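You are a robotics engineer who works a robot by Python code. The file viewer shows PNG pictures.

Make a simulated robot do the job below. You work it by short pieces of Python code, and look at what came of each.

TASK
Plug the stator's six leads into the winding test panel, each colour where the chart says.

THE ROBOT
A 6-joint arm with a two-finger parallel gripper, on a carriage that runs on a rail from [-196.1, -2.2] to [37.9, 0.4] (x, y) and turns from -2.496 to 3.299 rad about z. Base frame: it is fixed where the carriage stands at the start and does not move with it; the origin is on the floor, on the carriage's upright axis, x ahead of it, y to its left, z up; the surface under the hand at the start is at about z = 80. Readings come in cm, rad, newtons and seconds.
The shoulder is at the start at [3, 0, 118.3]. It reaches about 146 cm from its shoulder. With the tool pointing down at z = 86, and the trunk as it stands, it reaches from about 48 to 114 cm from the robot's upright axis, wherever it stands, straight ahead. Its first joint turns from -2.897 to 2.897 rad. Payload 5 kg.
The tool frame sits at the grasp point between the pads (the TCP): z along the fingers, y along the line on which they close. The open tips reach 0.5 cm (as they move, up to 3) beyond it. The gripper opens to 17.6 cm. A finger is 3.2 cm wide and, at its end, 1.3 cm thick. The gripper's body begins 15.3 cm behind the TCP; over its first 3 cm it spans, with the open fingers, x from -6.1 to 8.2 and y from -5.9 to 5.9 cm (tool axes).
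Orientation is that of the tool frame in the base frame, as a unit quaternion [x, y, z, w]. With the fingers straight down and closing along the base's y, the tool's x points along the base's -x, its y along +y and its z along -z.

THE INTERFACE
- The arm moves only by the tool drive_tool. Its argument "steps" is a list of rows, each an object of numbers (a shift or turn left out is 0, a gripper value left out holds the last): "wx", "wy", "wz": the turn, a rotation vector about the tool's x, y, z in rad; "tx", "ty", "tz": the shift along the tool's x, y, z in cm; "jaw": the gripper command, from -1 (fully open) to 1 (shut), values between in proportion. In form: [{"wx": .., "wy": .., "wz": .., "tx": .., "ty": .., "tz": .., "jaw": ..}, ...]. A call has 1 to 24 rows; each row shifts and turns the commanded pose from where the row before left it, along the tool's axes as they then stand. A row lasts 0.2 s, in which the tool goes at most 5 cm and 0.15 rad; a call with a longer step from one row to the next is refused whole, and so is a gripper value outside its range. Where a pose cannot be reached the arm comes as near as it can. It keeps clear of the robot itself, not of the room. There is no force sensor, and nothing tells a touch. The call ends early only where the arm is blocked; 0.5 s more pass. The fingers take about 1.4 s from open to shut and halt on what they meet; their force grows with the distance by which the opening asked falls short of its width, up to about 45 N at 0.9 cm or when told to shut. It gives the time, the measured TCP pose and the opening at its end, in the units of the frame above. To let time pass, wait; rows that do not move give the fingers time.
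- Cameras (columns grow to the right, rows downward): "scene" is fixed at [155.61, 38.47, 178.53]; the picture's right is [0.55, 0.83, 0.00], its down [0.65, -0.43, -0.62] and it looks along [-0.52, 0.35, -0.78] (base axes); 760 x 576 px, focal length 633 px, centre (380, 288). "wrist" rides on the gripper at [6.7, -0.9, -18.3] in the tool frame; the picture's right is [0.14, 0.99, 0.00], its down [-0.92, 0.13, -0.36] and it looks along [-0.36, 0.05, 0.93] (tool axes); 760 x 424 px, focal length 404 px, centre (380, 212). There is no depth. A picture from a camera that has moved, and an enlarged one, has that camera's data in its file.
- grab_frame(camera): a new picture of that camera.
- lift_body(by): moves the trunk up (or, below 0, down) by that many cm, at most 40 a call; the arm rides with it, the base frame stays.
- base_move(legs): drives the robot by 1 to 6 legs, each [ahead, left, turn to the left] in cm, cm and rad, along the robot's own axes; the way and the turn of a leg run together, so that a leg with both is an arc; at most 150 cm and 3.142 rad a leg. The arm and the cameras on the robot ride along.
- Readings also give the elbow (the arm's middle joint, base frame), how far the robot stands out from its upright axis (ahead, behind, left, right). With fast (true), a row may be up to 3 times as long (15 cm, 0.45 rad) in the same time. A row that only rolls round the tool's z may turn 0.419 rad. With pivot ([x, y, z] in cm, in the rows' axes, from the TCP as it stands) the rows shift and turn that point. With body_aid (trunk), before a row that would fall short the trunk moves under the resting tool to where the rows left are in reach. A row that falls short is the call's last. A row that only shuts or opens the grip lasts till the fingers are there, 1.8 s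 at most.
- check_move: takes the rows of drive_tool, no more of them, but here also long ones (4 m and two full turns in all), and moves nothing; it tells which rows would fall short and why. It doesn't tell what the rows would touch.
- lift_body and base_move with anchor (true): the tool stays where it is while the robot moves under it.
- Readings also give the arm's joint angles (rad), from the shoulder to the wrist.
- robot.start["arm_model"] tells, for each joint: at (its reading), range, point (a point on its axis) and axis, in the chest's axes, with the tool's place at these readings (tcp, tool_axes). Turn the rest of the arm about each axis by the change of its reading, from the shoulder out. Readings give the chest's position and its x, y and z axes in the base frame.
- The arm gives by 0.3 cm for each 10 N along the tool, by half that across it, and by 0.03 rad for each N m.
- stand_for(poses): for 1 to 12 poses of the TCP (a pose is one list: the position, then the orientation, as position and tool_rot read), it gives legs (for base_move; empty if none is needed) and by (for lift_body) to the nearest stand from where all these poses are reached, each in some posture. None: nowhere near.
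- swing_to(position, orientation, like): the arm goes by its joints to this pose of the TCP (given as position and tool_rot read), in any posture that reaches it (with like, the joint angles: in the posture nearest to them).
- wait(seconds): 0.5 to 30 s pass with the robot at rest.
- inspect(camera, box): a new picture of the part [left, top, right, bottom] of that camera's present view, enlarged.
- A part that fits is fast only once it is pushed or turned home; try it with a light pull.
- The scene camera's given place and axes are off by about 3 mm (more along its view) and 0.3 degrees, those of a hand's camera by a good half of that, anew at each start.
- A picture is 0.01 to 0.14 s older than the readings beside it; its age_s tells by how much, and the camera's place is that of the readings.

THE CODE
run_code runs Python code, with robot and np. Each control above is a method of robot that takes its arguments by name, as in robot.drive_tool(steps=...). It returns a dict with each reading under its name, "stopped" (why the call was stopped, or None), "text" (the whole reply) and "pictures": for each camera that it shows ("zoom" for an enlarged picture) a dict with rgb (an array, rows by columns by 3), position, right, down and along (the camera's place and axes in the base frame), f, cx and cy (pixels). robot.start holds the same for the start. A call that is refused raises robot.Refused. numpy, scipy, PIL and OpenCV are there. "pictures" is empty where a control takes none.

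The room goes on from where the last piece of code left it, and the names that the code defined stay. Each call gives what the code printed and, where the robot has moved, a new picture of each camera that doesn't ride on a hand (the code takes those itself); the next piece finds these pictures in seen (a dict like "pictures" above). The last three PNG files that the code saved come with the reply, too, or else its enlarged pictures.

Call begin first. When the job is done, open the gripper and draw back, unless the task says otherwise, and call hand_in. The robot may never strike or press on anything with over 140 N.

Request:
begin()

```text
The code runs in /workdir/runs/start0.
time_s: 0.0
position: [47.8, 58.64, 116.74]
tool_rot: [0.001, 1.0, 0.0, 0.0]
gripper_width: 17.6
joint angles: [-0.92, 0.466, 0.0, 1.738, 0.0, 0.937, 0.92]
elbow: [22.84, 26.38, 174.45]
trunk travel left (down, up): [-15.0, 20.0]
robot x, y, heading: [-0.02, -0.3, 0.0]
stands out: [61.1, 219.2, 70.7, 24.7]
chest position: [-0.04, -0.02, 118.33]
chest axes: [[1.0, 0.0, 0.0], [0.0, 1.0, 0.0], [0.0, 0.0, 1.0]]
at 0 s; pictures: scene
```

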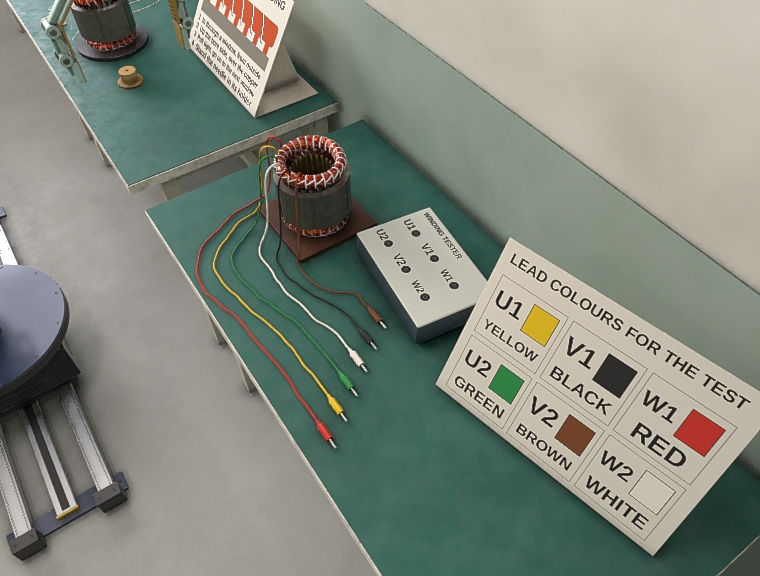

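```python
import numpy as np
from PIL import Image
print({k:v for k,v in robot.start.items() if k not in('pictures',)})
def save(p,n):
    Image.fromarray(p['rgb'].astype('uint8')).save(n)
r=robot.inspect(camera='scene',box=[340,190,510,350]); z1=r['pictures']['zoom']; save(z1,'a.png')
print({k:v for k,v in z1.items() if k!='rgb'}, z1['rgb'].shape)
r=robot.inspect(camera='scene',box=[280,290,420,460]); z2=r['pictures']['zoom']; save(z2,'b.png')
r=robot.grab_frame(camera='wrist'); w=r['pictures']['wrist']; save(w,'c.png')
print({k:v for k,v in w.items() if k!='rgb'})
print(r['text'])
```

```text
{'stopped': None, 'text': 'time_s: 0.0\nposition: [47.8, 58.64, 116.74]\ntool_rot: [0.001, 1.0, 0.0, 0.0]\ngripper_width: 17.6\njoint angles: [-0.92, 0.466, 0.0, 1.738, 0.0, 0.937, 0.92]\nelbow: [22.84, 26.38, 174.45]\ntrunk travel left (down, up): [-15.0, 20.0]\nrobot x, y, heading: [-0.02, -0.3, 0.0]\nstands out: [61.1, 219.2, 70.7, 24.7]\nchest position: [-0.04, -0.02, 118.33]\nchest axes: [[1.0, 0.0, 0.0], [0.0, 1.0, 0.0], [0.0, 0.0, 1.0]]', 'time_s': 0.0, 'position': [47.8, 58.64, 116.74], 'tool_rot': [0.001, 1.0, 0.0, 0.0], 'gripper_width': 17.6, 'joint angles': [-0.92, 0.466, 0.0, 1.738, 0.0, 0.937, 0.92], 'elbow': [22.84, 26.38, 174.45], 'trunk travel left (down, up)': [-15.0, 20.0], 'robot x, y, heading': [-0.02, -0.3, 0.0], 'stands out': [61.1, 219.2, 70.7, 24.7], 'chest position': [-0.04, -0.02, 118.33], 'chest axes': [[1.0, 0.0, 0.0], [0.0, 1.0, 0.0], [0.0, 0.0, 1.0]], 'arm_model': {'at': [-0.92066, 0.46618, 0.0, 1.738, 0.0, 0.93707, 0.92049], 'range': [[-2.86234, 2.86234], [-1.46608, 2.05949], [0.0, 0.0], [0.03491, 2.56563], [-2.86234, 2.86234], [-2.00713, 2.00713], [-3.00197, 3.00197]], 'point': [[3.0, 0.0, -17.8], [3.0, 0.0, 0.0], [8.3, 6.97, 17.41], [23.11, 26.44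, 56.0], [32.07, 38.22, 50.72], [47.67, 58.74, 31.78], [47.68, 58.74, 24.78]], 'axis': [[0.0, 0.0, -1.0], [-0.796, 0.6054, 0.0], [0.0, 0.0, 0.0], [-0.796, 0.6054, 0.0], [0.4879, 0.6415, -0.592], [-0.796, 0.6053, 0.0], [0.0002, 0.0001, -1.0]], 'slides': [False, False, False, False, False, False, False], 'tcp': [47.68, 58.75, -1.52], 'tool_axes': [[-1.0, -0.0001, -0.0002], [-0.0001, 1.0, 0.0001], [0.0002, 0.0001, -1.0]]}}
{'position': array([155.61,  38.47, 178.53]), 'right': array([0.5542, 0.8324, 0.    ]), 'down': array([ 0.6507, -0.4333, -0.6235]), 'along': array([-0.519 ,  0.3456, -0.7818]), 'f': 2278.1, 'cx': 218.0, 'cy': 352.8, 'age_s': 0.085} (576, 760, 3)
{'position': array([ 41.13,  57.81, 135.21]), 'right': array([-0.138 ,  0.9904,  0.    ]), 'down': array([0.9229, 0.1286, 0.3629]), 'along': array([ 0.3594,  0.0502, -0.9319]), 'f': 404.0, 'cx': 380.0, 'cy': 212.0, 'age_s': 0.108}
taken
at 0 s; pictures: a.png, b.png, c.png
```

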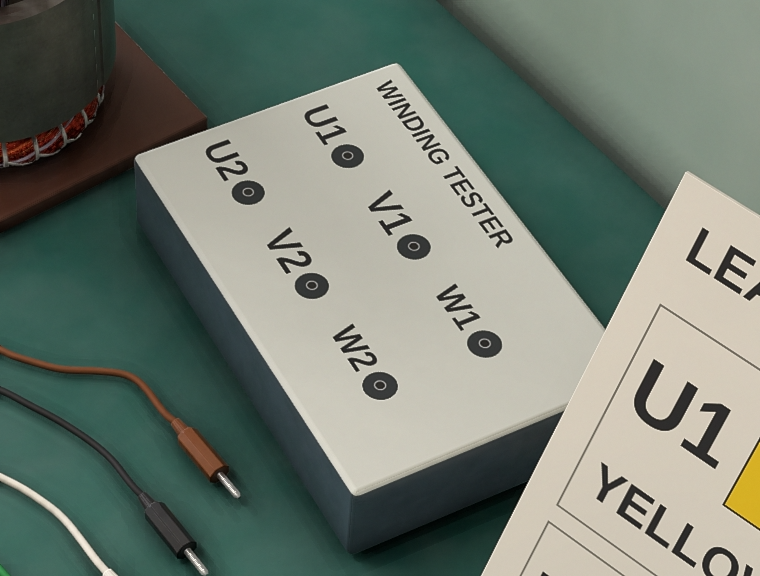

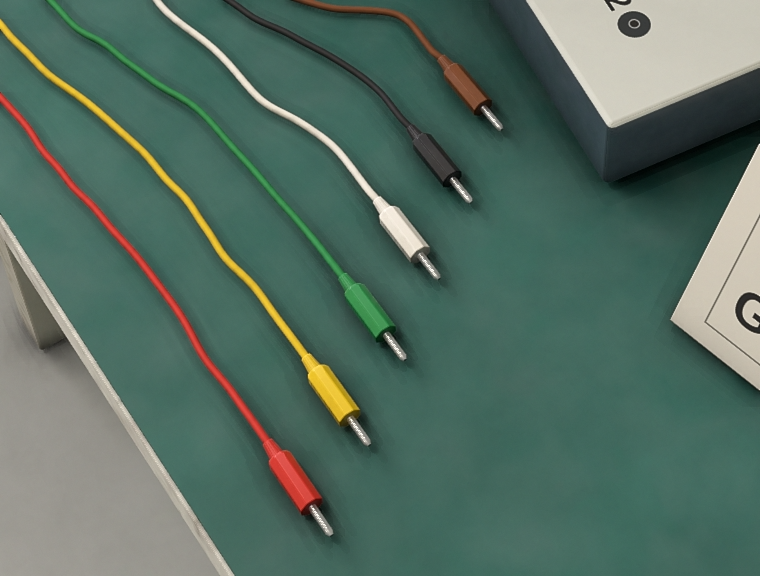

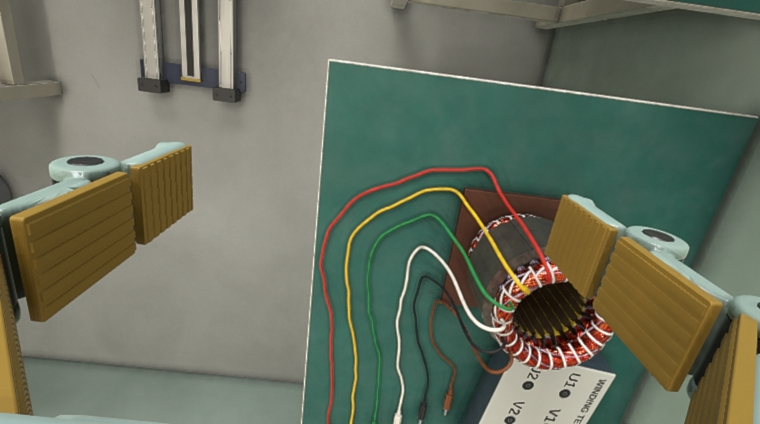

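```python
from scipy.spatial.transform import Rotation as R
def ray(p,u,v):
    d=np.array(p['along'])+np.array(p['right'])*(u-p['cx'])/p['f']+np.array(p['down'])*(v-p['cy'])/p['f']
    return np.array(p['position'],float),d/np.linalg.norm(d)
def bp(p,u,v,z):
    o,d=ray(p,u,v); return o+d*(z-o[2])/d[2]
def proj(p,X):
    d=np.array(X)-np.array(p['position']); a=d@p['along']
    return np.array([p['cx']+p['f']*(d@p['right'])/a,p['cy']+p['f']*(d@p['down'])/a])
def tri(obs):
    A=np.zeros((3,3));b=np.zeros(3)
    for p,u,v in obs:
        o,d=ray(p,u,v);M=np.eye(3)-np.outer(d,d);A+=M;b+=M@o
    X=np.linalg.solve(A,b)
    return X,[np.round(proj(p,X)-[u,v],1) for p,u,v in obs]
np.set_printoptions(precision=2,suppress=True)
S=robot.start['pictures']['scene']
pl={'red':[(277,452),(312,505),(330,533)],'yellow':[(315,368),(351,417),(368,443)],'green':[(353,287),(386,333),(404,358)],'white':[(387,208),(421,253),(437,277)],'black':[(421,135),(453,177),(470,200)],'brown':[(451,65),(483,105),(501,128)]}
for k,v in pl.items(): print(k,[bp(z2,*q,80.7) for q in v])
print(tri([(z1,248,192),(w,528,385)]),tri([(z1,347,156),(w,564,393)]),tri([(z1,311,286),(w,511,420)]))
print('table corner',tri([(S,146,211),(w,329,60)]),tri([(S,362,120),(w,757,117)]))
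print('brown tip',tri([(z2,501,128),(w,445,415)]))
for z in (86,87,88):
  print(z,[bp(z1,*q,z) for q in [(347,156),(413,246),(484,343),(248,192),(311,286),(379,385)]])
print(bp(z1,353,553,80),[bp(z1,354,493,z) for z in (85,86,87)])
print('chart',bp(S,436,385,80),bp(S,654,555,80))
for z in (95,100,105,110): print(z,bp(S,511,238,z))
print('stator',tri([(S,311,161),(w,553,315)]))
```

```text
red [array([109.36,  57.01,  80.7 ]), array([112.77,  57.01,  80.7 ]), array([114.51,  56.98,  80.7 ])]
yellow [array([106.37,  61.  ,  80.7 ]), array([109.76,  61.09,  80.7 ]), array([111.46,  61.05,  80.7 ])]
green [array([103.37,  65.13,  80.7 ]), array([106.66,  65.11,  80.7 ]), array([108.41,  65.11,  80.7 ])]
white [array([100.19,  69.23,  80.7 ]), array([103.6 ,  69.23,  80.7 ]), array([105.31,  69.14,  80.7 ])]
black [array([97.17, 73.35, 80.7 ]), array([100.49,  73.3 ,  80.7 ]), array([102.25,  73.25,  80.7 ])]
brown [array([94.05, 77.38, 80.7 ]), array([97.38, 77.34, 80.7 ]), array([99.24, 77.3 , 80.7 ])]
(array([85.63, 87.22, 86.05]), [array([ 2.6, -2.5]), array([-1.3, -0.6])]) (array([86.43, 93.32, 86.04]), [array([ 2.1, -2.3]), array([-1.1, -0.5])]) (array([93.08, 86.32, 86.07]), [array([ 4.2, -4. ]), array([-1.9, -0.9])])
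table corner (array([42.66, 51.28, 79.23]), [array([ 0.4, -0.1]), array([-0.5, -0.2])]) (array([ 41.91, 108.89,  79.74]), [array([ 0.7, -1. ]), array([-3.1, -0.1])])
brown tip (array([99.23, 77.51, 80.76]), [array([ 3. , -2.4]), array([-1.1, -0.5])])
86 [array([86.48, 93.15, 86.  ]), array([93.88, 92.22, 86.  ]), array([101.33,  91.28,  86.  ]), array([85.67, 87.02, 86.  ]), array([93.14, 86.01, 86.  ]), array([100.53,  85.09,  86.  ])]
87 [array([87.23, 92.56, 87.  ]), array([94.55, 91.64, 87.  ]), array([101.91,  90.71,  87.  ]), array([86.43, 86.5 , 87.  ]), array([93.82, 85.5 , 87.  ]), array([101.12,  84.58,  87.  ])]
88 [array([87.98, 91.97, 88.  ]), array([95.21, 91.06, 88.  ]), array([102.5 ,  90.14,  88.  ]), array([87.19, 85.97, 88.  ]), array([94.49, 84.98, 88.  ]), array([101.72,  84.08,  88.  ])]
[105.09  80.5   80.  ] [array([104.76,  80.51,  85.  ]), array([105.31,  80.06,  86.  ]), array([105.85,  79.61,  87.  ])]
chart [114.03  78.09  80.  ] [155.19  87.81  80.  ]
95 [103.65 101.43  95.  ]
100 [106.76  97.66 100.  ]
105 [109.87  93.89 105.  ]
110 [112.98  90.13 110.  ]
stator (array([66.22, 81.53, 95.88]), [array([ 0.2, -0.1]), array([-0.3, -0.1])])
at 0 s; pictures: none, as the robot has not moved
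```

```python
cur={}
def upd(r):
    cur['p']=np.array(r['position'],float);cur['R']=R.from_quat(r['tool_rot']);cur['w']=r['gripper_width'];cur['q']=r['joint angles'];cur['r']=r
    return r
def show(r=None):
    r=r or cur['r']
    print('t',r['time_s'],'pos',r['position'],'rot',r['tool_rot'],'w',r['gripper_width'],'q',r['joint angles'],'stopped',r['stopped'])
r=upd(robot.base_move(legs=[[30,0,0]]));print(r['text'])
r=upd(robot.drive_tool(steps=[{'jaw':0.65}]));print(r['text']); print(r['pictures'].keys())
w1=robot.grab_frame(camera='wrist')['pictures']['wrist'];save(w1,'a.png')
```

```text
time_s: 2.4
position: [78.27, 58.81, 116.75]
tool_rot: [0.004, 1.0, 0.001, 0.0]
gripper_width: 17.6
joint angles: [-0.92, 0.466, 0.0, 1.738, 0.0, 0.937, 0.92]
elbow: [53.89, 26.76, 174.31]
trunk travel left (down, up): [-15.0, 20.0]
robot x, y, heading: [30.19, 0.43, -0.005]
stands out: [54.6, 249.5, 70.7, 24.7]
chest position: [30.24, 0.44, 118.33]
chest axes: [[1.0, -0.0078, 0.0], [0.0078, 1.0, 0.0001], [0.0, -0.0001, 1.0]]
time_s: 3.9
position: [78.32, 58.83, 116.75]
tool_rot: [0.004, 1.0, 0.001, 0.0]
gripper_width: 3.02
joint angles: [-0.922, 0.466, 0.0, 1.738, 0.0, 0.937, 0.92]
elbow: [53.57, 26.6, 174.12]
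joints allow a turn about the tool's z of: [2.094, -3.84]
trunk travel left (down, up): [-15.0, 20.0]
robot x, y, heading: [30.22, 0.35, -0.009]
stands out: [54.6, 249.6, 65.8, 24.7]
chest position: [30.23, 0.3, 118.34]
chest axes: [[1.0, -0.0078, 0.0], [0.0078, 1.0, 0.0], [0.0, 0.0, 1.0]]
dict_keys([])
at 4 s; pictures: scene, a.png
```

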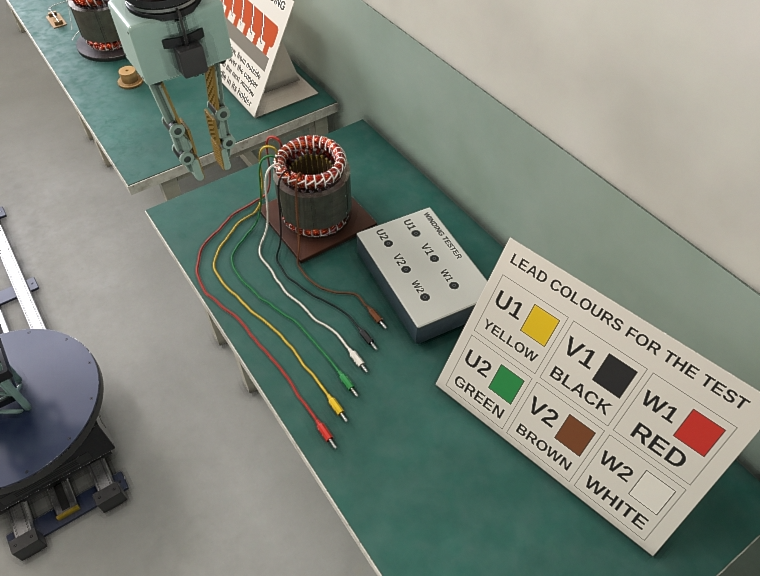

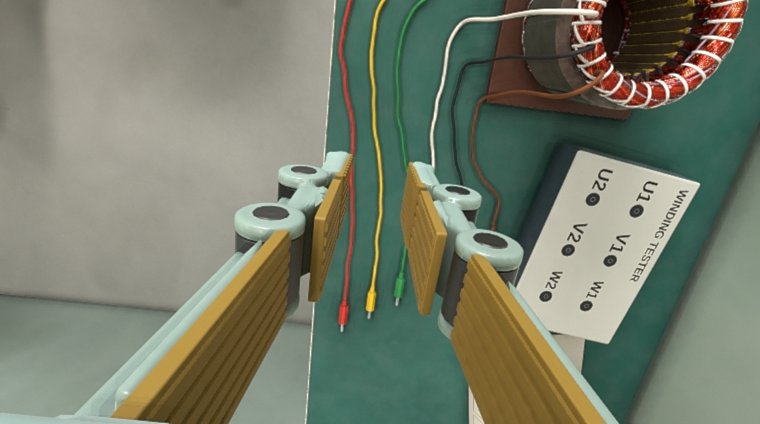

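```python
def zoom(cam,box,n=None):
    p=robot.inspect(camera=cam,box=[int(round(b)) for b in box])['pictures']['zoom']
    if n: save(p,n)
    return p
zs=zoom('scene',[140,100,270,198],'a.png')
zw=zoom('wrist',[270,130,510,330],'b.png')
print(proj(zs,cur['p']),proj(zw,cur['p']))
zp=zoom('wrist',[500,130,720,350],'c.png')
```

```text
[399.77 302.37] [365.63 151.96]
at 4 s; pictures: a.png, b.png, c.png
```

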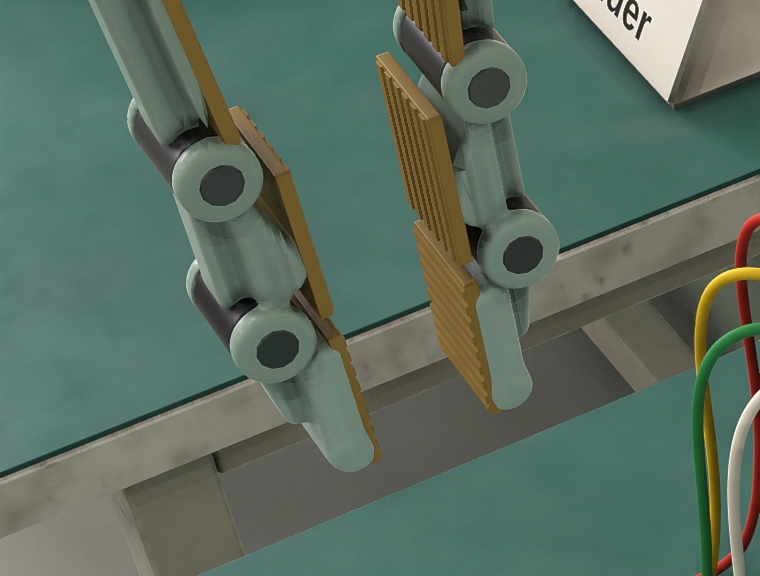

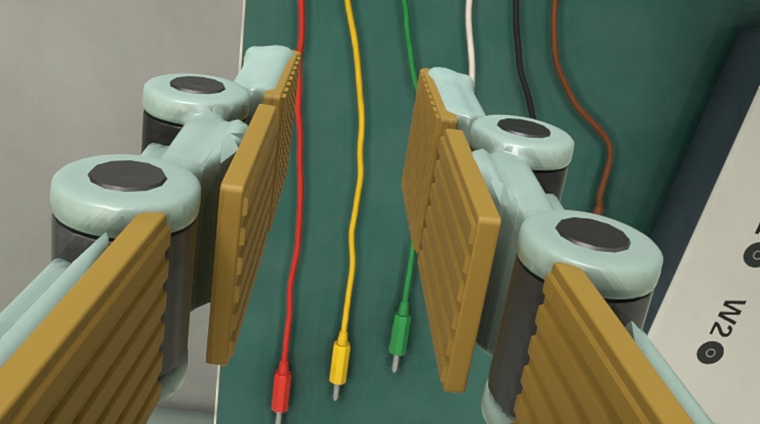

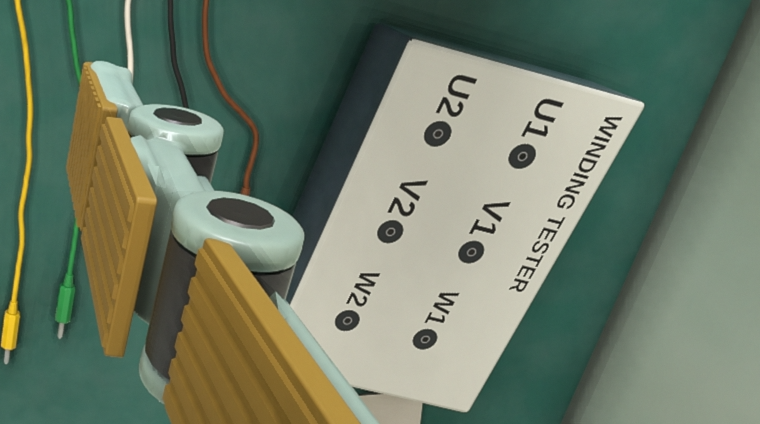

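```python
def totool(X): return cur['R'].inv().apply(np.array(X)-cur['p'])
for a,b in [((423,70),(432,340)),((402,186),(493,413))]:
    X,e=tri([(zw,*a),(zs,*b)]);print(totool(X),e)
def plane_tool(p,u,v,ax,val):
    o,d=ray(p,u,v);o=totool(o);d=cur['R'].inv().apply(d);return o+d*(val-o[ax])/d[ax]
print(plane_tool(zw,423,70,1,1.51),plane_tool(zw,402,186,1,1.51),plane_tool(zw,300,53,1,-1.51))
print(plane_tool(zs,432,340,1,1.51),plane_tool(zs,493,413,1,1.51),plane_tool(zs,380,460,1,-1.51))
sp={'U1':((347,156),(522,156)),'V1':((413,246),(471,251)),'W1':((484,343),(425,339)),'U2':((248,192),(437,133)),'V2':((311,286),(390,231)),'W2':((379,385),(347,320))}
for k,(a,b) in sp.items(): print(k,tri([(z1,*a),(zp,*b)]))
print(tri([(z2,404,358),(zw,395,372)]),tri([(z2,368,443),(zw,335,400)]))
```

```text
[1.44 1.11 2.68] [array([-6.2, -1.9]), array([ 5.8, -2.2])]
[-1.86  1.21  2.92] [array([-1.9, -0.5]), array([ 2. , -0.7])]
[0.86 1.51 4.93] [-2.79  1.51  5.26] [ 3.49 -1.51 -5.83]
[3.62 1.51 4.46] [-0.57  1.51  4.02] [ 0.45 -1.51  4.97]
U1 (array([86.31, 93.36, 85.84]), [array([ 1.3, -1.4]), array([-1.8, -0.2])])
V1 (array([93.74, 92.4 , 85.85]), [array([ 1. , -1.1]), array([-1.2, -0.2])])
W1 (array([101.26,  91.4 ,  85.94]), [array([ 1.1, -1.2]), array([-1.2, -0.3])])
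U2 (array([85.48, 87.21, 85.78]), [array([ 0.9, -0.9]), array([-1.1, -0.1])])
V2 (array([92.97, 86.22, 85.8 ]), [array([ 1.4, -1.3]), array([-1.5, -0.3])])
W2 (array([100.44,  85.23,  85.89]), [array([ 1.2, -1.1]), array([-1.1, -0.2])])
(array([108.34,  65.23,  80.55]), [array([ 1.5, -0.9]), array([-1.2, -0.3])]) (array([111.41,  61.11,  80.59]), [array([ 0.8, -0.4]), array([-0.6, -0.1])])
at 4 s; pictures: none, as the robot has not moved
```

```python
from scipy.optimize import least_squares
from scipy.spatial.transform import Slerp
AM=robot.start['arm_model']
def fk(q,full=False):
    Rm=np.eye(3);t=np.zeros(3);pts=[]
    for i in range(7):
        ax=np.array(AM['axis'][i]);pt=np.array(AM['point'][i])
        pts.append(Rm@pt+t)
        if np.linalg.norm(ax)<.1: continue
        Ri=R.from_rotvec(ax/np.linalg.norm(ax)*(q[i]-AM['at'][i])).as_matrix()
        t=t+Rm@(pt-Ri@pt);Rm=Rm@Ri
    C=np.array(cur['r']['chest axes']).T;c=np.array(cur['r']['chest position'])
    P=C@(Rm@np.array(AM['tcp'])+t)+c;O=R.from_matrix(C@Rm@np.array(AM['tool_axes']).T)
    return (P,O,[C@p+c for p in pts]) if full else (P,O)
def ik(P,O,q0):
    idx=[0,1,3,4,5,6]
    def f(x):
        q=np.zeros(7);q[idx]=x;p,o=fk(q);return np.r_[p-P,30*(o*O.inv()).as_rotvec()]
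    s=least_squares(f,np.array(q0)[idx]);q=np.zeros(7);q[idx]=s.x;return q,np.linalg.norm(s.fun)
print(fk(cur['q'])[0],fk(cur['q'])[1].as_quat(),cur['p'])
def Rg(a,yaw=0):
    a=np.radians(a)
    return R.from_euler('z',yaw,degrees=True)*R.from_matrix(np.array([[np.cos(a),0,np.sin(a)],[0,-1,0],[np.sin(a),0,-np.cos(a)]]).T)
def Ri(a,psi): return R.from_euler('z',psi,degrees=True)*R.from_euler('y',90,degrees=True)*Rg(a)
def trace(poses,q0,n=8):
    q=np.array(q0);P0,O0=fk(q)
    for P,O in poses:
        sl=Slerp([0,1],R.concatenate([O0,O]))
        for s in np.linspace(0,1,n+1)[1:]:
            q,e=ik(P0+(np.array(P)-P0)*s,sl(s),q)
        print(np.array(P),q,round(e,2));P0,O0=np.array(P),O
    return q
q0=np.array(cur['q']);q0[6]-=np.pi
q=trace([([95,70,100],Rg(45)),([94,77,84],Rg(45)),([109,57,84],Rg(45)),([94,77,95],Rg(45))],q0)
for psi in(-60,-90,-120,-150):
    print(psi);trace([([93,83,92],Ri(45,psi))],q,20)
```

```text
[ 78.29  58.74 116.83] [0. 1. 0. 0.] [ 78.32  58.83 116.75]
[ 95  70 100] [-1.08  0.8   0.    1.76 -1.4   0.68 -0.88] 0.0
[94 77 84] [-1.13  1.05  0.    1.59 -1.46  0.69 -0.74] 0.0
[109  57  84] [-0.83  0.99  0.    1.8  -1.95  0.59 -0.47] 0.0
[94 77 95] [-1.13  0.92  0.    1.61 -1.33  0.72 -0.92] 0.0
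-60
[93 83 92] [-0.72  1.06  0.    1.31  1.05  0.93 -2.11] 0.0
-90
[93 83 92] [-0.79  0.94  0.    1.64  1.66  0.53 -2.29] 0.0
-120
[93 83 92] [-0.92  0.89  0.    1.78 -0.3  -0.33  0.19] 0.0
-150
[93 83 92] [-1.07  0.91  0.    1.72 -2.04  0.42  2.48] 0.0
at 4 s; pictures: none, as the robot has not moved
```

```python
cmd={'p':cur['p'].copy(),'R':cur['R']}
def rows_between(P0,O0,P,O,ds=3.0,dr=0.12,piv=None):
    piv=np.zeros(3) if piv is None else np.array(piv,float)
    A0=P0+O0.apply(piv);A1=np.array(P,float)+O.apply(piv)
    ang=(O0.inv()*O).magnitude()
    n=max(1,int(np.ceil(max((np.linalg.norm(A1-A0)+ang*np.linalg.norm(piv))/ds,ang/dr))))
    sl=Slerp([0,1],R.concatenate([O0,O]));rows=[];p,o=P0,O0
    for s in np.linspace(0,1,n+1)[1:]:
        o2=sl(s);p2=A0+(A1-A0)*s-o2.apply(piv)
        t=o.inv().apply(p2-p);wv=(o.inv()*o2).as_rotvec()
        rows.append(dict(tx=float(t[0]),ty=float(t[1]),tz=float(t[2]),wx=float(wv[0]),wy=float(wv[1]),wz=float(wv[2])))
        p,o=p2,o2
    return rows
def run(rows):
    for i in range(0,len(rows),24):
        r=upd(robot.drive_tool(steps=rows[i:i+24]))
        if r['stopped']:
            print('STOPPED',r['text']);return False
    return True
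def goto(P,O=None,ds=3.0,dr=0.12,piv=None,frm='meas',quiet=False):
    O=cmd['R'] if O is None else O
    P0,O0=(cur['p'],cur['R']) if frm=='meas' else (cmd['p'],cmd['R'])
    ok=run(rows_between(P0,O0,P,O,ds,dr,piv))
    cmd['p']=np.array(P,float);cmd['R']=O
    if not quiet: print('t',cur['r']['time_s'],'pos',cur['p'],'err',cur['p']-P,'rot err(deg)',np.degrees((cur['R']*O.inv()).as_rotvec()),'w',cur['w'],'q',cur['q'])
    return ok
run([{'wz':-np.pi/10}]*10);show()
goto([95,68,108],Rg(20))
goto([97,70,96],Rg(45))
w2=robot.grab_frame(camera='wrist')['pictures']['wrist'];save(w2,'a.png')
```

```text
t 6.4 pos [78.26, 58.78, 116.72] rot [1.0, -0.003, -0.001, 0.003] w 3.02 q [-0.922, 0.468, 0.0, 1.737, -0.002, 0.942, -2.222] stopped None
t 8.6 pos [ 95.18  67.83 107.93] err [ 0.18 -0.17 -0.07] rot err(deg) [ 0.25  0.3  -0.07] w 3.02 q [-0.934, 0.691, 0.0, 1.56, -0.415, 0.721, -1.923]
t 10.3 pos [97.   70.24 96.05] err [0.   0.24 0.05] rot err(deg) [ 0.19 -0.39 -0.17] w 3.02 q [-1.058, 0.859, 0.0, 1.733, -1.468, 0.668, -0.813]
at 10 s; pictures: scene, a.png
```

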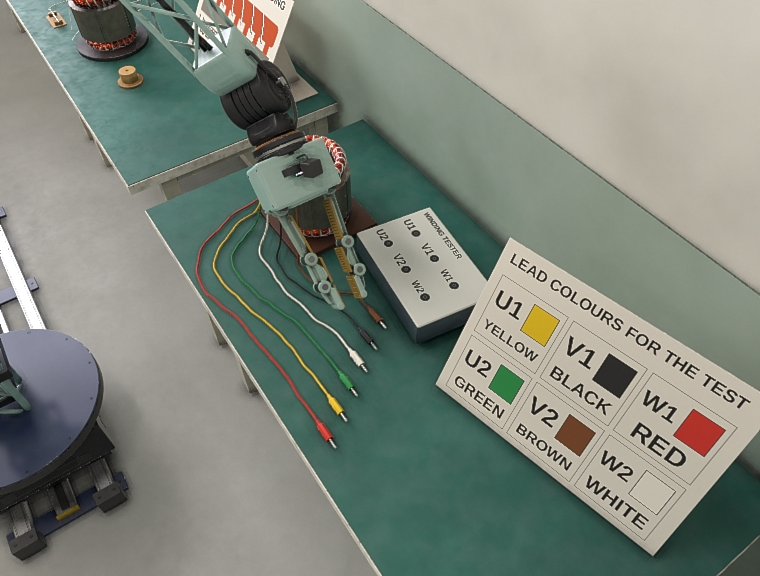

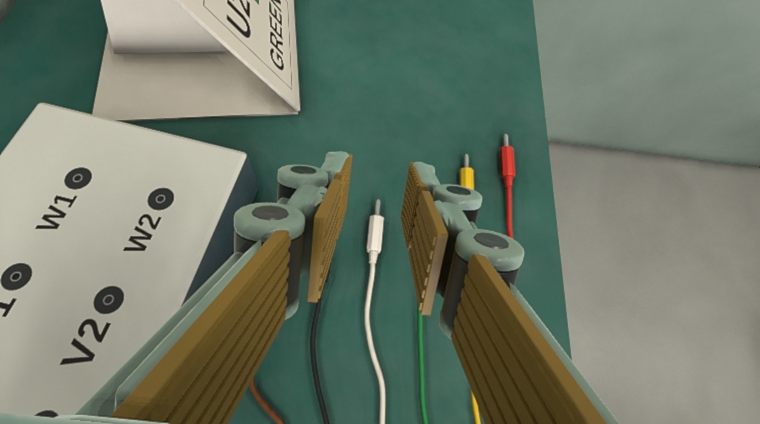

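```python
for uv in [(573,140),(522,128),(470,135),(662,255),(592,235),(143,100),(52,195)]:
    o,d=ray(zw,*uv);R0=R.from_quat([0.004,1,0.001,0]);o=R0.inv().apply(o-[78.32,58.83,116.75]);d=R0.inv().apply(d)
    print(uv,[o+d*(x-o[0])/d[0] for x in (1.4,1.7)])
for i in range(3):
    run([{'tx':0}]);show()
for i in range(3):
    run([{'ty':0.1}]);show()
for i in range(3):
    run([{'ty':-0.1}]);show()
```

```text
(573, 140) [array([ 1.4 ,  4.13, -1.53]), array([ 1.7 ,  3.83, -2.51])]
(522, 128) [array([ 1.4 ,  3.12, -1.16]), array([ 1.7 ,  2.88, -2.16])]
(470, 135) [array([ 1.4 ,  1.89, -2.12]), array([ 1.7 ,  1.72, -3.07])]
(662, 255) [array([ 1.4 ,  4.27, -6.77]), array([ 1.7 ,  3.96, -7.44])]
(592, 235) [array([ 1.4 ,  3.3 , -6.35]), array([ 1.7 ,  3.04, -7.05])]
(143, 100) [array([ 1.4 , -4.49, -2.67]), array([ 1.7 , -4.28, -3.59])]
(52, 195) [array([ 1.4 , -4.63, -7.39]), array([ 1.7 , -4.42, -8.03])]
t 10.5 pos [96.99, 70.24, 96.04] rot [0.923, -0.001, 0.386, -0.001] w 3.02 q [-1.058, 0.859, 0.0, 1.733, -1.466, 0.668, -0.813] stopped None
t 10.8 pos [97.0, 70.23, 96.03] rot [0.923, -0.001, 0.386, -0.001] w 3.02 q [-1.058, 0.859, 0.0, 1.733, -1.466, 0.668, -0.813] stopped None
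t 11.1 pos [96.99, 70.23, 96.03] rot [0.923, -0.001, 0.386, -0.001] w 3.02 q [-1.058, 0.859, 0.0, 1.733, -1.466, 0.668, -0.813] stopped None
t 11.7 pos [97.03, 70.04, 96.11] rot [0.923, -0.001, 0.386, -0.001] w 3.02 q [-1.056, 0.859, 0.0, 1.737, -1.471, 0.668, -0.81] stopped None
t 12.2 pos [97.04, 70.06, 96.24] rot [0.923, -0.001, 0.386, -0.001] w 3.02 q [-1.056, 0.855, 0.0, 1.738, -1.471, 0.668, -0.808] stopped None
t 12.6 pos [97.07, 69.79, 96.24] rot [0.923, -0.001, 0.386, -0.001] w 3.02 q [-1.056, 0.855, 0.0, 1.742, -1.475, 0.667, -0.806] stopped None
t 13.1 pos [97.15, 69.88, 96.26] rot [0.923, -0.001, 0.385, -0.002] w 3.02 q [-1.056, 0.857, 0.0, 1.738, -1.471, 0.668, -0.81] stopped None
t 13.5 pos [97.14, 70.14, 96.21] rot [0.923, -0.002, 0.385, -0.001] w 3.02 q [-1.056, 0.857, 0.0, 1.735, -1.466, 0.668, -0.813] stopped None
t 14.0 pos [97.11, 70.14, 96.13] rot [0.923, -0.002, 0.385, -0.001] w 3.02 q [-1.056, 0.859, 0.0, 1.733, -1.464, 0.668, -0.817] stopped None
at 14 s; pictures: scene
```

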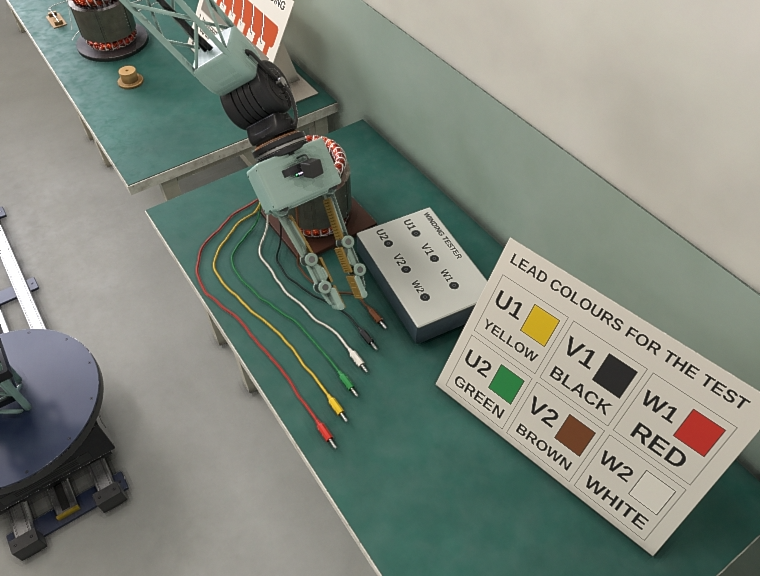

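```python
import cv2
cmd['p']=np.array([97.06,70.17,96.13]);cmd['R']=R.from_quat([0.923,-0.0013,0.3857,-0.0011])
log=[]
def go(P,O=None,**k):
    ok=goto(P,O,frm='cmd',**k); log.append((cur['p']-cmd['p'],(cur['R']*cmd['R'].inv()).as_rotvec())); return ok
def jaw(wd):
    j=1.0 if wd<=0 else 1-2*(wd+0.06)/17.6
    r=upd(robot.drive_tool(steps=[{'jaw':float(j)}]));print('width',r['gripper_width'],r['stopped'])
def frame(cam,n=None):
    p=robot.grab_frame(camera=cam)['pictures'][cam]
    if n: save(p,n)
    return p
def zat(cam,X,half,n=None,base=None):
    b=base or frame(cam);H,W=b['rgb'].shape[:2];u,v=proj(b,X);hw=half;hh=half*H/W
    u=np.clip(u,hw,W-hw);v=np.clip(v,hh,H-hh)
    return zoom(cam,[u-hw,v-hh,u+hw,v+hh],n)
SK={'U1':[86.35,93.3,85.9],'V1':[93.8,92.35,85.9],'W1':[101.27,91.37,85.9],'U2':[85.55,87.15,85.9],'V2':[93.0,86.15,85.9],'W2':[100.47,85.2,85.9]}
SK={k:np.array(v) for k,v in SK.items()}
views=[]
def view():
    p=frame('wrist');views.append((p,cur['p'].copy(),cur['R'],cmd['p'].copy(),cmd['R']));return p
jaw(12)
go([92,84,104],Rg(30));view()
go([94,88,100],Rg(10));view()
go([94,88,102],Rg(0,-30));view()
go([94,80,104],Ri(60,-30));view()
go([93,88,100],Ri(50,-60));view()
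go([93,88,99],Ri(45,-90));view()
im=np.vstack([np.hstack([views[i][0]['rgb'],views[i+1][0]['rgb']]) for i in (0,2,4)]);Image.fromarray(im).save('a.png')
```

```text
width 12.01 None
t 16.9 pos [ 91.92  84.13 104.03] err [-0.08  0.13  0.03] rot err(deg) [-0.28  0.09  0.16] w 12.01 q [-1.114, 0.876, 0.0, 1.311, -0.656, 0.82, -1.614]
t 18.0 pos [ 94.03  88.18 100.02] err [0.03 0.18 0.02] rot err(deg) [-0.25  0.13  0.21] w 12.01 q [-1.019, 1.047, 0.0, 0.92, -0.166, 1.091, -2.065]
t 19.6 pos [ 94.05  88.12 102.14] err [0.05 0.12 0.14] rot err(deg) [-0.03 -0.11  0.45] w 12.01 q [-0.974, 1.108, 0.0, 0.726, -0.002, 1.309, -1.658]
t 21.3 pos [ 94.11  79.98 103.99] err [ 0.11 -0.02 -0.01] rot err(deg) [-0.01 -0.26  0.23] w 12.01 q [-0.768, 1.047, 0.0, 0.92, 0.508, 1.367, -2.016]
t 23.4 pos [ 92.72  88.02 100.15] err [-0.28  0.02  0.15] rot err(deg) [ 0.01 -0.04  0.09] w 12.01 q [-0.785, 1.012, 0.0, 1.166, 0.857, 0.967, -1.829]
t 24.9 pos [92.96 87.93 99.11] err [-0.04 -0.07  0.11] rot err(deg) [ 0.26 -0.16  0.37] w 12.01 q [-0.827, 0.895, 0.0, 1.538, 1.436, 0.511, -2.005]
at 25 s; pictures: scene, a.png
```

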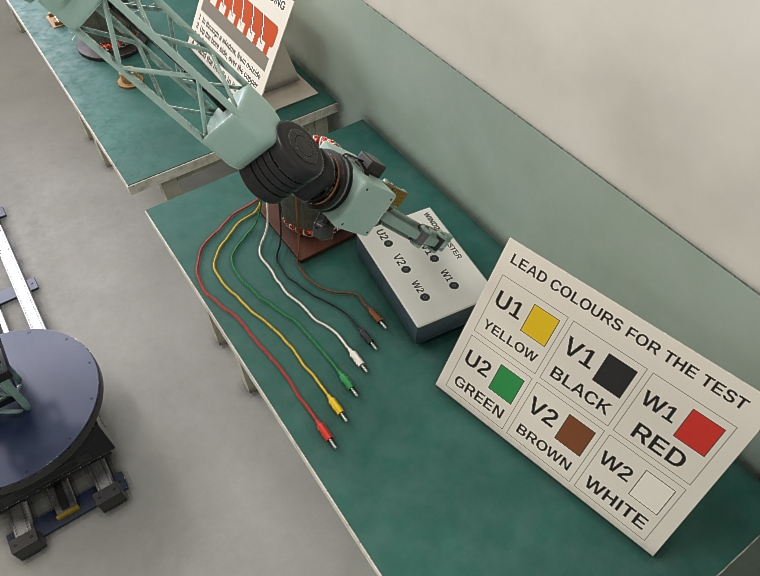

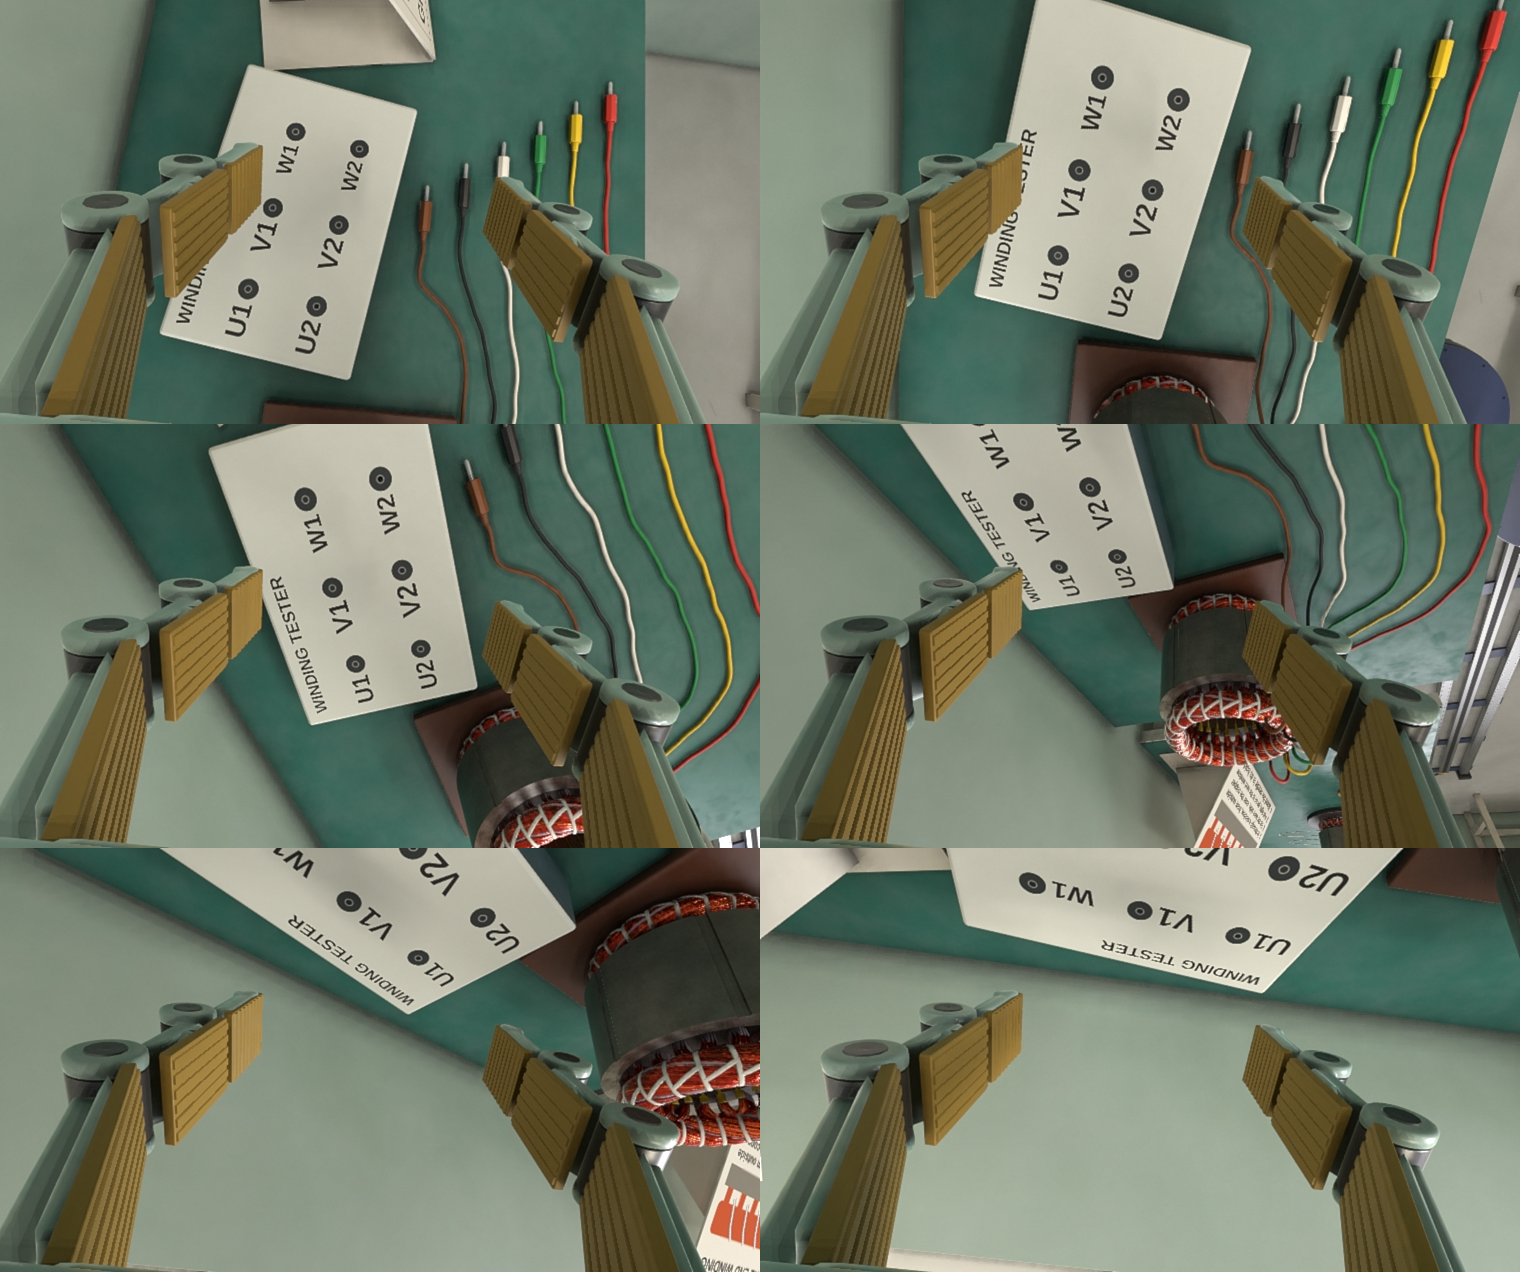

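```python
def projN(p,X):
    d=X-np.array(p['position']);a=d@p['along']
    return p['cx']+p['f']*(d@p['right'])/a,p['cy']+p['f']*(d@p['down'])/a
def ortho(p,C,half,res):
    g=np.arange(-half,half+1e-9,res);xx,yy=np.meshgrid(g,-g)
    X=np.stack([C[0]+xx,C[1]+yy,np.full_like(xx,C[2])],-1);u,v=projN(p,X)
    return cv2.remap(p['rgb'],(u-0.5).astype('f4'),(v-0.5).astype('f4'),cv2.INTER_CUBIC),X
zz=zat('wrist',SK['V1'],63,'a.png')
o1,_=ortho(zz,SK['V1'],2,0.01)
zsV=zat('scene',SK['V2'],63,'b.png');o2,_=ortho(zsV,SK['V2'],2,0.01)
Image.fromarray(np.hstack([o1,o2])).save('c.png')
```

```text
at 25 s; pictures: a.png, b.png, c.png
```

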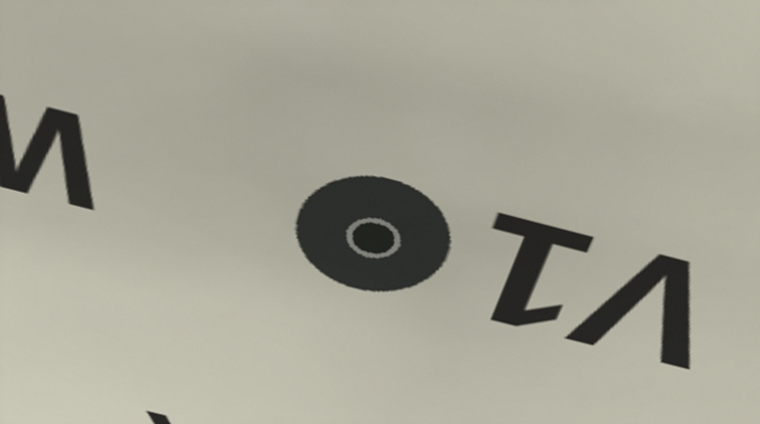

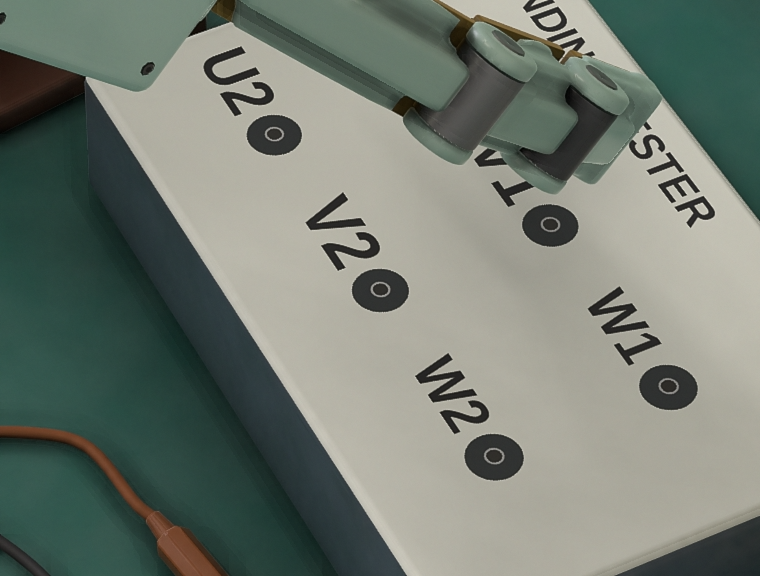

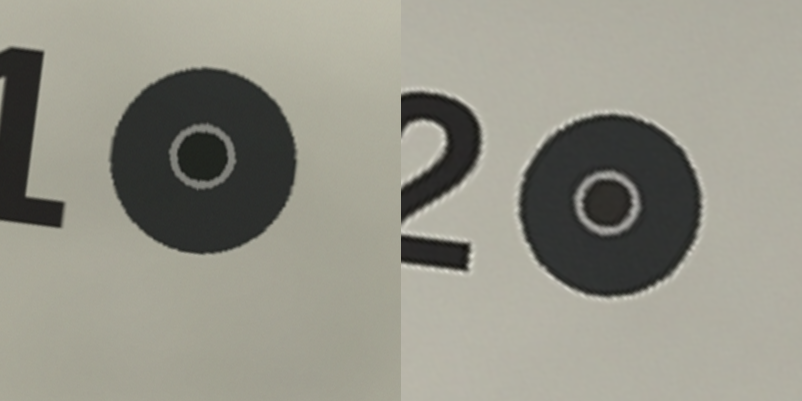

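```python
def findsock(p,C,half=2.0,res=0.02):
    im,X=ortho(p,C,half,res);g=im.mean(2).astype('f4')
    k=np.arange(-1.04,1.041,res);rr=np.hypot(*np.meshgrid(k,k))
    T=cv2.GaussianBlur((rr>0.9).astype('f4'),(0,0),1.5)
    M=(rr<1.04).astype('f4')
    m=cv2.matchTemplate(g,T,cv2.TM_CCOEFF_NORMED,mask=M);m[~np.isfinite(m)]=0
    j,i=np.unravel_index(m.argmax(),m.shape);h=len(k)//2
    Xc=X[j+h,i+h];return proj(p,Xc),m.max(),Xc
obs=[]
for vi,v in enumerate(views):
    for k,C in SK.items():
        u=proj(v[0],C)
        if not(15<u[0]<745 and 15<u[1]<410): continue
        uv,s,Xc=findsock(v[0],C)
        print(vi,k,uv,round(s,2),Xc-C)
        if s>0.85: obs.append((vi,k,uv))
sobs=[]
for k,C in SK.items():
    uv,s,Xc=findsock(z1,C);print(k,uv,s,Xc-C);sobs.append((k,uv))
print(views[0][2].inv().apply(views[0][0]['position']-views[0][1]),views[3][2].inv().apply(views[3][0]['position']-views[3][1]))
```

```text
0 U1 [248.38 289.05] 0.95 [-0.42  0.46  0.  ]
0 V1 [272.87 207.88] 0.95 [-0.32  0.44  0.  ]
0 W1 [295.94 131.8 ] 0.95 [-0.24  0.44  0.  ]
0 U2 [316.79 306.35] 0.95 [-0.42  0.36  0.  ]
0 V2 [338.84 225.09] 0.95 [-0.32  0.4   0.  ]
0 W2 [359.59 149.09] 0.95 [-0.26  0.38  0.  ]
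1 U1 [298.24 255.66] 0.95 [-0.28  0.4   0.  ]
1 V1 [319.53 170.46] 0.95 [-0.22  0.36  0.  ]
1 W1 [342.56  77.7 ] 0.96 [-0.18  0.36  0.  ]
1 U2 [368.79 273.45] 0.95 [-0.28  0.34  0.  ]
1 V2 [392.59 190.21] 0.95 [-0.22  0.36  0.  ]
1 W2 [418.3   99.96] 0.95 [-0.2   0.34  0.  ]
2 U1 [355.7  240.01] 0.95 [-0.26  0.36  0.  ]
2 V1 [332.54 163.76] 0.95 [-0.16  0.32  0.  ]
2 W1 [305.63  75.46] 0.95 [-0.1   0.32  0.  ]
2 U2 [420.77 224.91] 0.95 [-0.28  0.28  0.  ]
2 V2 [402.1  146.36] 0.95 [-0.18  0.3   0.  ]
2 W2 [380.56  55.09] 0.95 [-0.12  0.26  0.  ]
3 U1 [299.2  142.87] 0.94 [-0.22  0.4   0.  ]
3 V1 [263.52  78.11] 0.94 [-0.1   0.38  0.  ]
3 U2 [357.44 132.76] 0.95 [-0.22  0.32  0.  ]
3 V2 [329.92  63.53] 0.95 [-0.12  0.34  0.  ]
4 U1 [418.34 109.89] 0.95 [-0.18  0.32  0.  ]
4 V1 [349.03  53.86] 0.95 [-0.1   0.28  0.  ]
4 U2 [482.81  70.  ] 0.95 [-0.2   0.24  0.  ]
5 U1 [477.72  87.85] 0.94 [-0.1   0.42  0.  ]
5 V1 [380.    62.74] 0.94 [0.02 0.38 0.  ]
5 W1 [272.52  35.5 ] 0.94 [0.16 0.4  0.  ]
5 U2 [524.02  20.95] 0.94 [-0.12  0.28  0.  ]
U1 [347.52 156.15] 0.93147725 [ 0.08 -0.08  0.  ]
V1 [413.73 246.82] 0.9314983 [ 0.08 -0.08  0.  ]
W1 [484.47 343.97] 0.925395 [ 0.06 -0.06  0.  ]
U2 [248.24 192.76] 0.92724115 [ 0.1 -0.1  0. ]
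V2 [311.6  285.82] 0.9261133 [ 0.08 -0.06  0.  ]
W2 [380.1  385.97] 0.9253302 [ 0.08 -0.06  0.  ]
[  6.81  -0.77 -18.5 ] [  6.54  -0.96 -18.51]
at 25 s; pictures: none, as the robot has not moved
```

```python
keys=list(SK)
def adj(p,x):
    Rc=np.array([p['right'],p['down'],p['along']]).T;U,_,Vt=np.linalg.svd(Rc);Rc=U@Vt
    R2=Rc@R.from_rotvec(x[3:6]).as_matrix();q=dict(p);q['position']=np.array(p['position'])+Rc@x[:3]
    q['right'],q['down'],q['along']=R2.T;return q
def grid(g):
    c,s=np.cos(g[3]),np.sin(g[3]);out={}
    for k in keys:
        i='UVW'.index(k[0])-1;j=0.5 if k[1]=='1' else -0.5
        out[k]=np.array([g[0]+c*i*g[4]-s*j*g[5],g[1]+s*i*g[4]+c*j*g[5],g[2]])
    return out
def res(x):
    G=grid(x[:6]);xw=x[6:12];xs=x[12:18];xv=x[18:].reshape(-1,6);r=[]
    for vi,k,uv in obs: r+=list((proj(adj(views[vi][0],xw+xv[vi]),G[k])-uv)/0.2)
    for k,uv in sobs: r+=list((proj(adj(z1,xs),G[k])-uv)/0.3)
    r+=list(xw[:3]/0.17)+list(xw[3:]/0.003)+list(xs[:3]/0.35)+list(xs[3:]/0.005)
    r+=list((xv[:,:3]/0.08).ravel())+list((xv[:,3:]/0.002).ravel())
    return np.array(r)
x0=np.r_[93.4,89.3,85.9,-0.13,7.5,6.2,np.zeros(12+6*len(views))]
s=least_squares(res,x0);x=s.x
np.set_printoptions(precision=3,suppress=True)
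print(s.cost,len(s.fun),x[:6],x[6:12],x[12:18]);print(x[18:].reshape(-1,6))
print('sd',np.sqrt(np.diag(np.linalg.inv(s.jac.T@s.jac)))[:18])
XW=x[6:12];XS=x[12:18];SK=grid(x[:6]);print(SK)
for v in views:
    Rc=np.array([v[0]['right'],v[0]['down'],v[0]['along']]).T
    print(v[2].inv().apply(v[0]['position']-v[1]),v[4].inv().apply(v[0]['position']-v[3]),(v[4].inv()*R.from_matrix(Rc)).as_rotvec())
print(np.mean([l[0] for l in log],0),np.mean([l[1] for l in log],0))
```

```text
8.05627180163478 118 [93.214 89.379 86.005 -0.129  7.547  6.237] [ 0.117 -0.025  0.125  0.001  0.002  0.001] [ 0.088 -0.081 -0.199  0.002 -0.001  0.002]
[[ 0.022 -0.028  0.078  0.001  0.001  0.   ]
 [ 0.025  0.037 -0.115 -0.001  0.001 -0.001]
 [-0.012  0.004  0.01   0.    -0.    -0.001]
 [-0.003  0.019  0.054 -0.    -0.001  0.   ]
 [-0.029  0.017 -0.027 -0.    -0.    -0.   ]
 [ 0.023 -0.055  0.028  0.001  0.     0.001]]
sd [0.078 0.096 0.135 0.002 0.025 0.021 0.096 0.097 0.101 0.002 0.002 0.002
 0.255 0.248 0.322 0.002 0.002 0.002]
{'U1': array([86.131, 93.443, 86.005]), 'V1': array([93.615, 92.472, 86.005]), 'W1': array([101.1  ,  91.5  ,  86.005]), 'U2': array([85.328, 87.259, 86.005]), 'V2': array([92.812, 86.287, 86.005]), 'W2': array([100.297,  85.315,  86.005])}
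[  6.814  -0.774 -18.5  ] [  6.786  -0.99  -18.553] [-0.311 -0.264  1.411]
[  6.642  -0.844 -18.377] [  6.713  -1.12  -18.374] [-0.309 -0.265  1.41 ]
[  6.743  -0.891 -18.397] [  6.683  -1.064 -18.55 ] [-0.305 -0.261  1.409]
[  6.54   -0.964 -18.509] [  6.559  -1.033 -18.578] [-0.304 -0.26   1.409]
[  6.655  -0.999 -18.425] [  6.433  -0.785 -18.439] [-0.306 -0.261  1.414]
[  6.478  -0.918 -18.438] [  6.527  -0.97  -18.533] [-0.31  -0.265  1.407]
[-0.035  0.06   0.073] [-0.001 -0.001  0.004]
at 25 s; pictures: none, as the robot has not moved
```

```python
_zoom=zoom;_frame=frame
def zoom(cam,box,n=None): return adj(_zoom(cam,box,n),XW if cam=='wrist' else XS)
def frame(cam,n=None): return adj(_frame(cam,n),XW if cam=='wrist' else XS)
np.set_printoptions(precision=2,suppress=True)
z2c=adj(z2,XS)
for k,v in pl.items(): print(k,[bp(z2c,*q,80.62) for q in v])
jaw(1.25)
go([95,78,104],Rg(0))
go([94.0,77.3,92],Rg(38))
zs=zat('scene',[95,77.3,86],70,'a.png')
zw=zoom('wrist',[260,140,500,400],'b.png')
```

```text
red [array([109.03,  57.13,  80.62]), array([112.46,  57.12,  80.62]), array([114.21,  57.1 ,  80.62])]
yellow [array([106.03,  61.14,  80.62]), array([109.44,  61.23,  80.62]), array([111.14,  61.18,  80.62])]
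green [array([103.01,  65.29,  80.62]), array([106.32,  65.27,  80.62]), array([108.08,  65.26,  80.62])]
white [array([99.82, 69.42, 80.62]), array([103.24,  69.41,  80.62]), array([104.97,  69.31,  80.62])]
black [array([96.79, 73.55, 80.62]), array([100.12,  73.5 ,  80.62]), array([101.89,  73.45,  80.62])]
brown [array([93.64, 77.6 , 80.62]), array([97.  , 77.56, 80.62]), array([98.87, 77.52, 80.62])]
width 1.27 None
t 29.8 pos [ 95.02  77.96 104.19] err [ 0.02 -0.04  0.19] rot err(deg) [0.   0.34 0.34] w 1.27 q [-0.906, 0.932, 0.0, 1.08, 0.005, 1.133, -2.25]
t 31.4 pos [93.96 77.43 92.11] err [-0.04  0.13  0.11] rot err(deg) [0.07 0.08 0.15] w 1.27 q [-1.098, 0.935, 0.0, 1.562, -1.148, 0.641, -1.096]
at 31 s; pictures: scene, a.png, b.png
```

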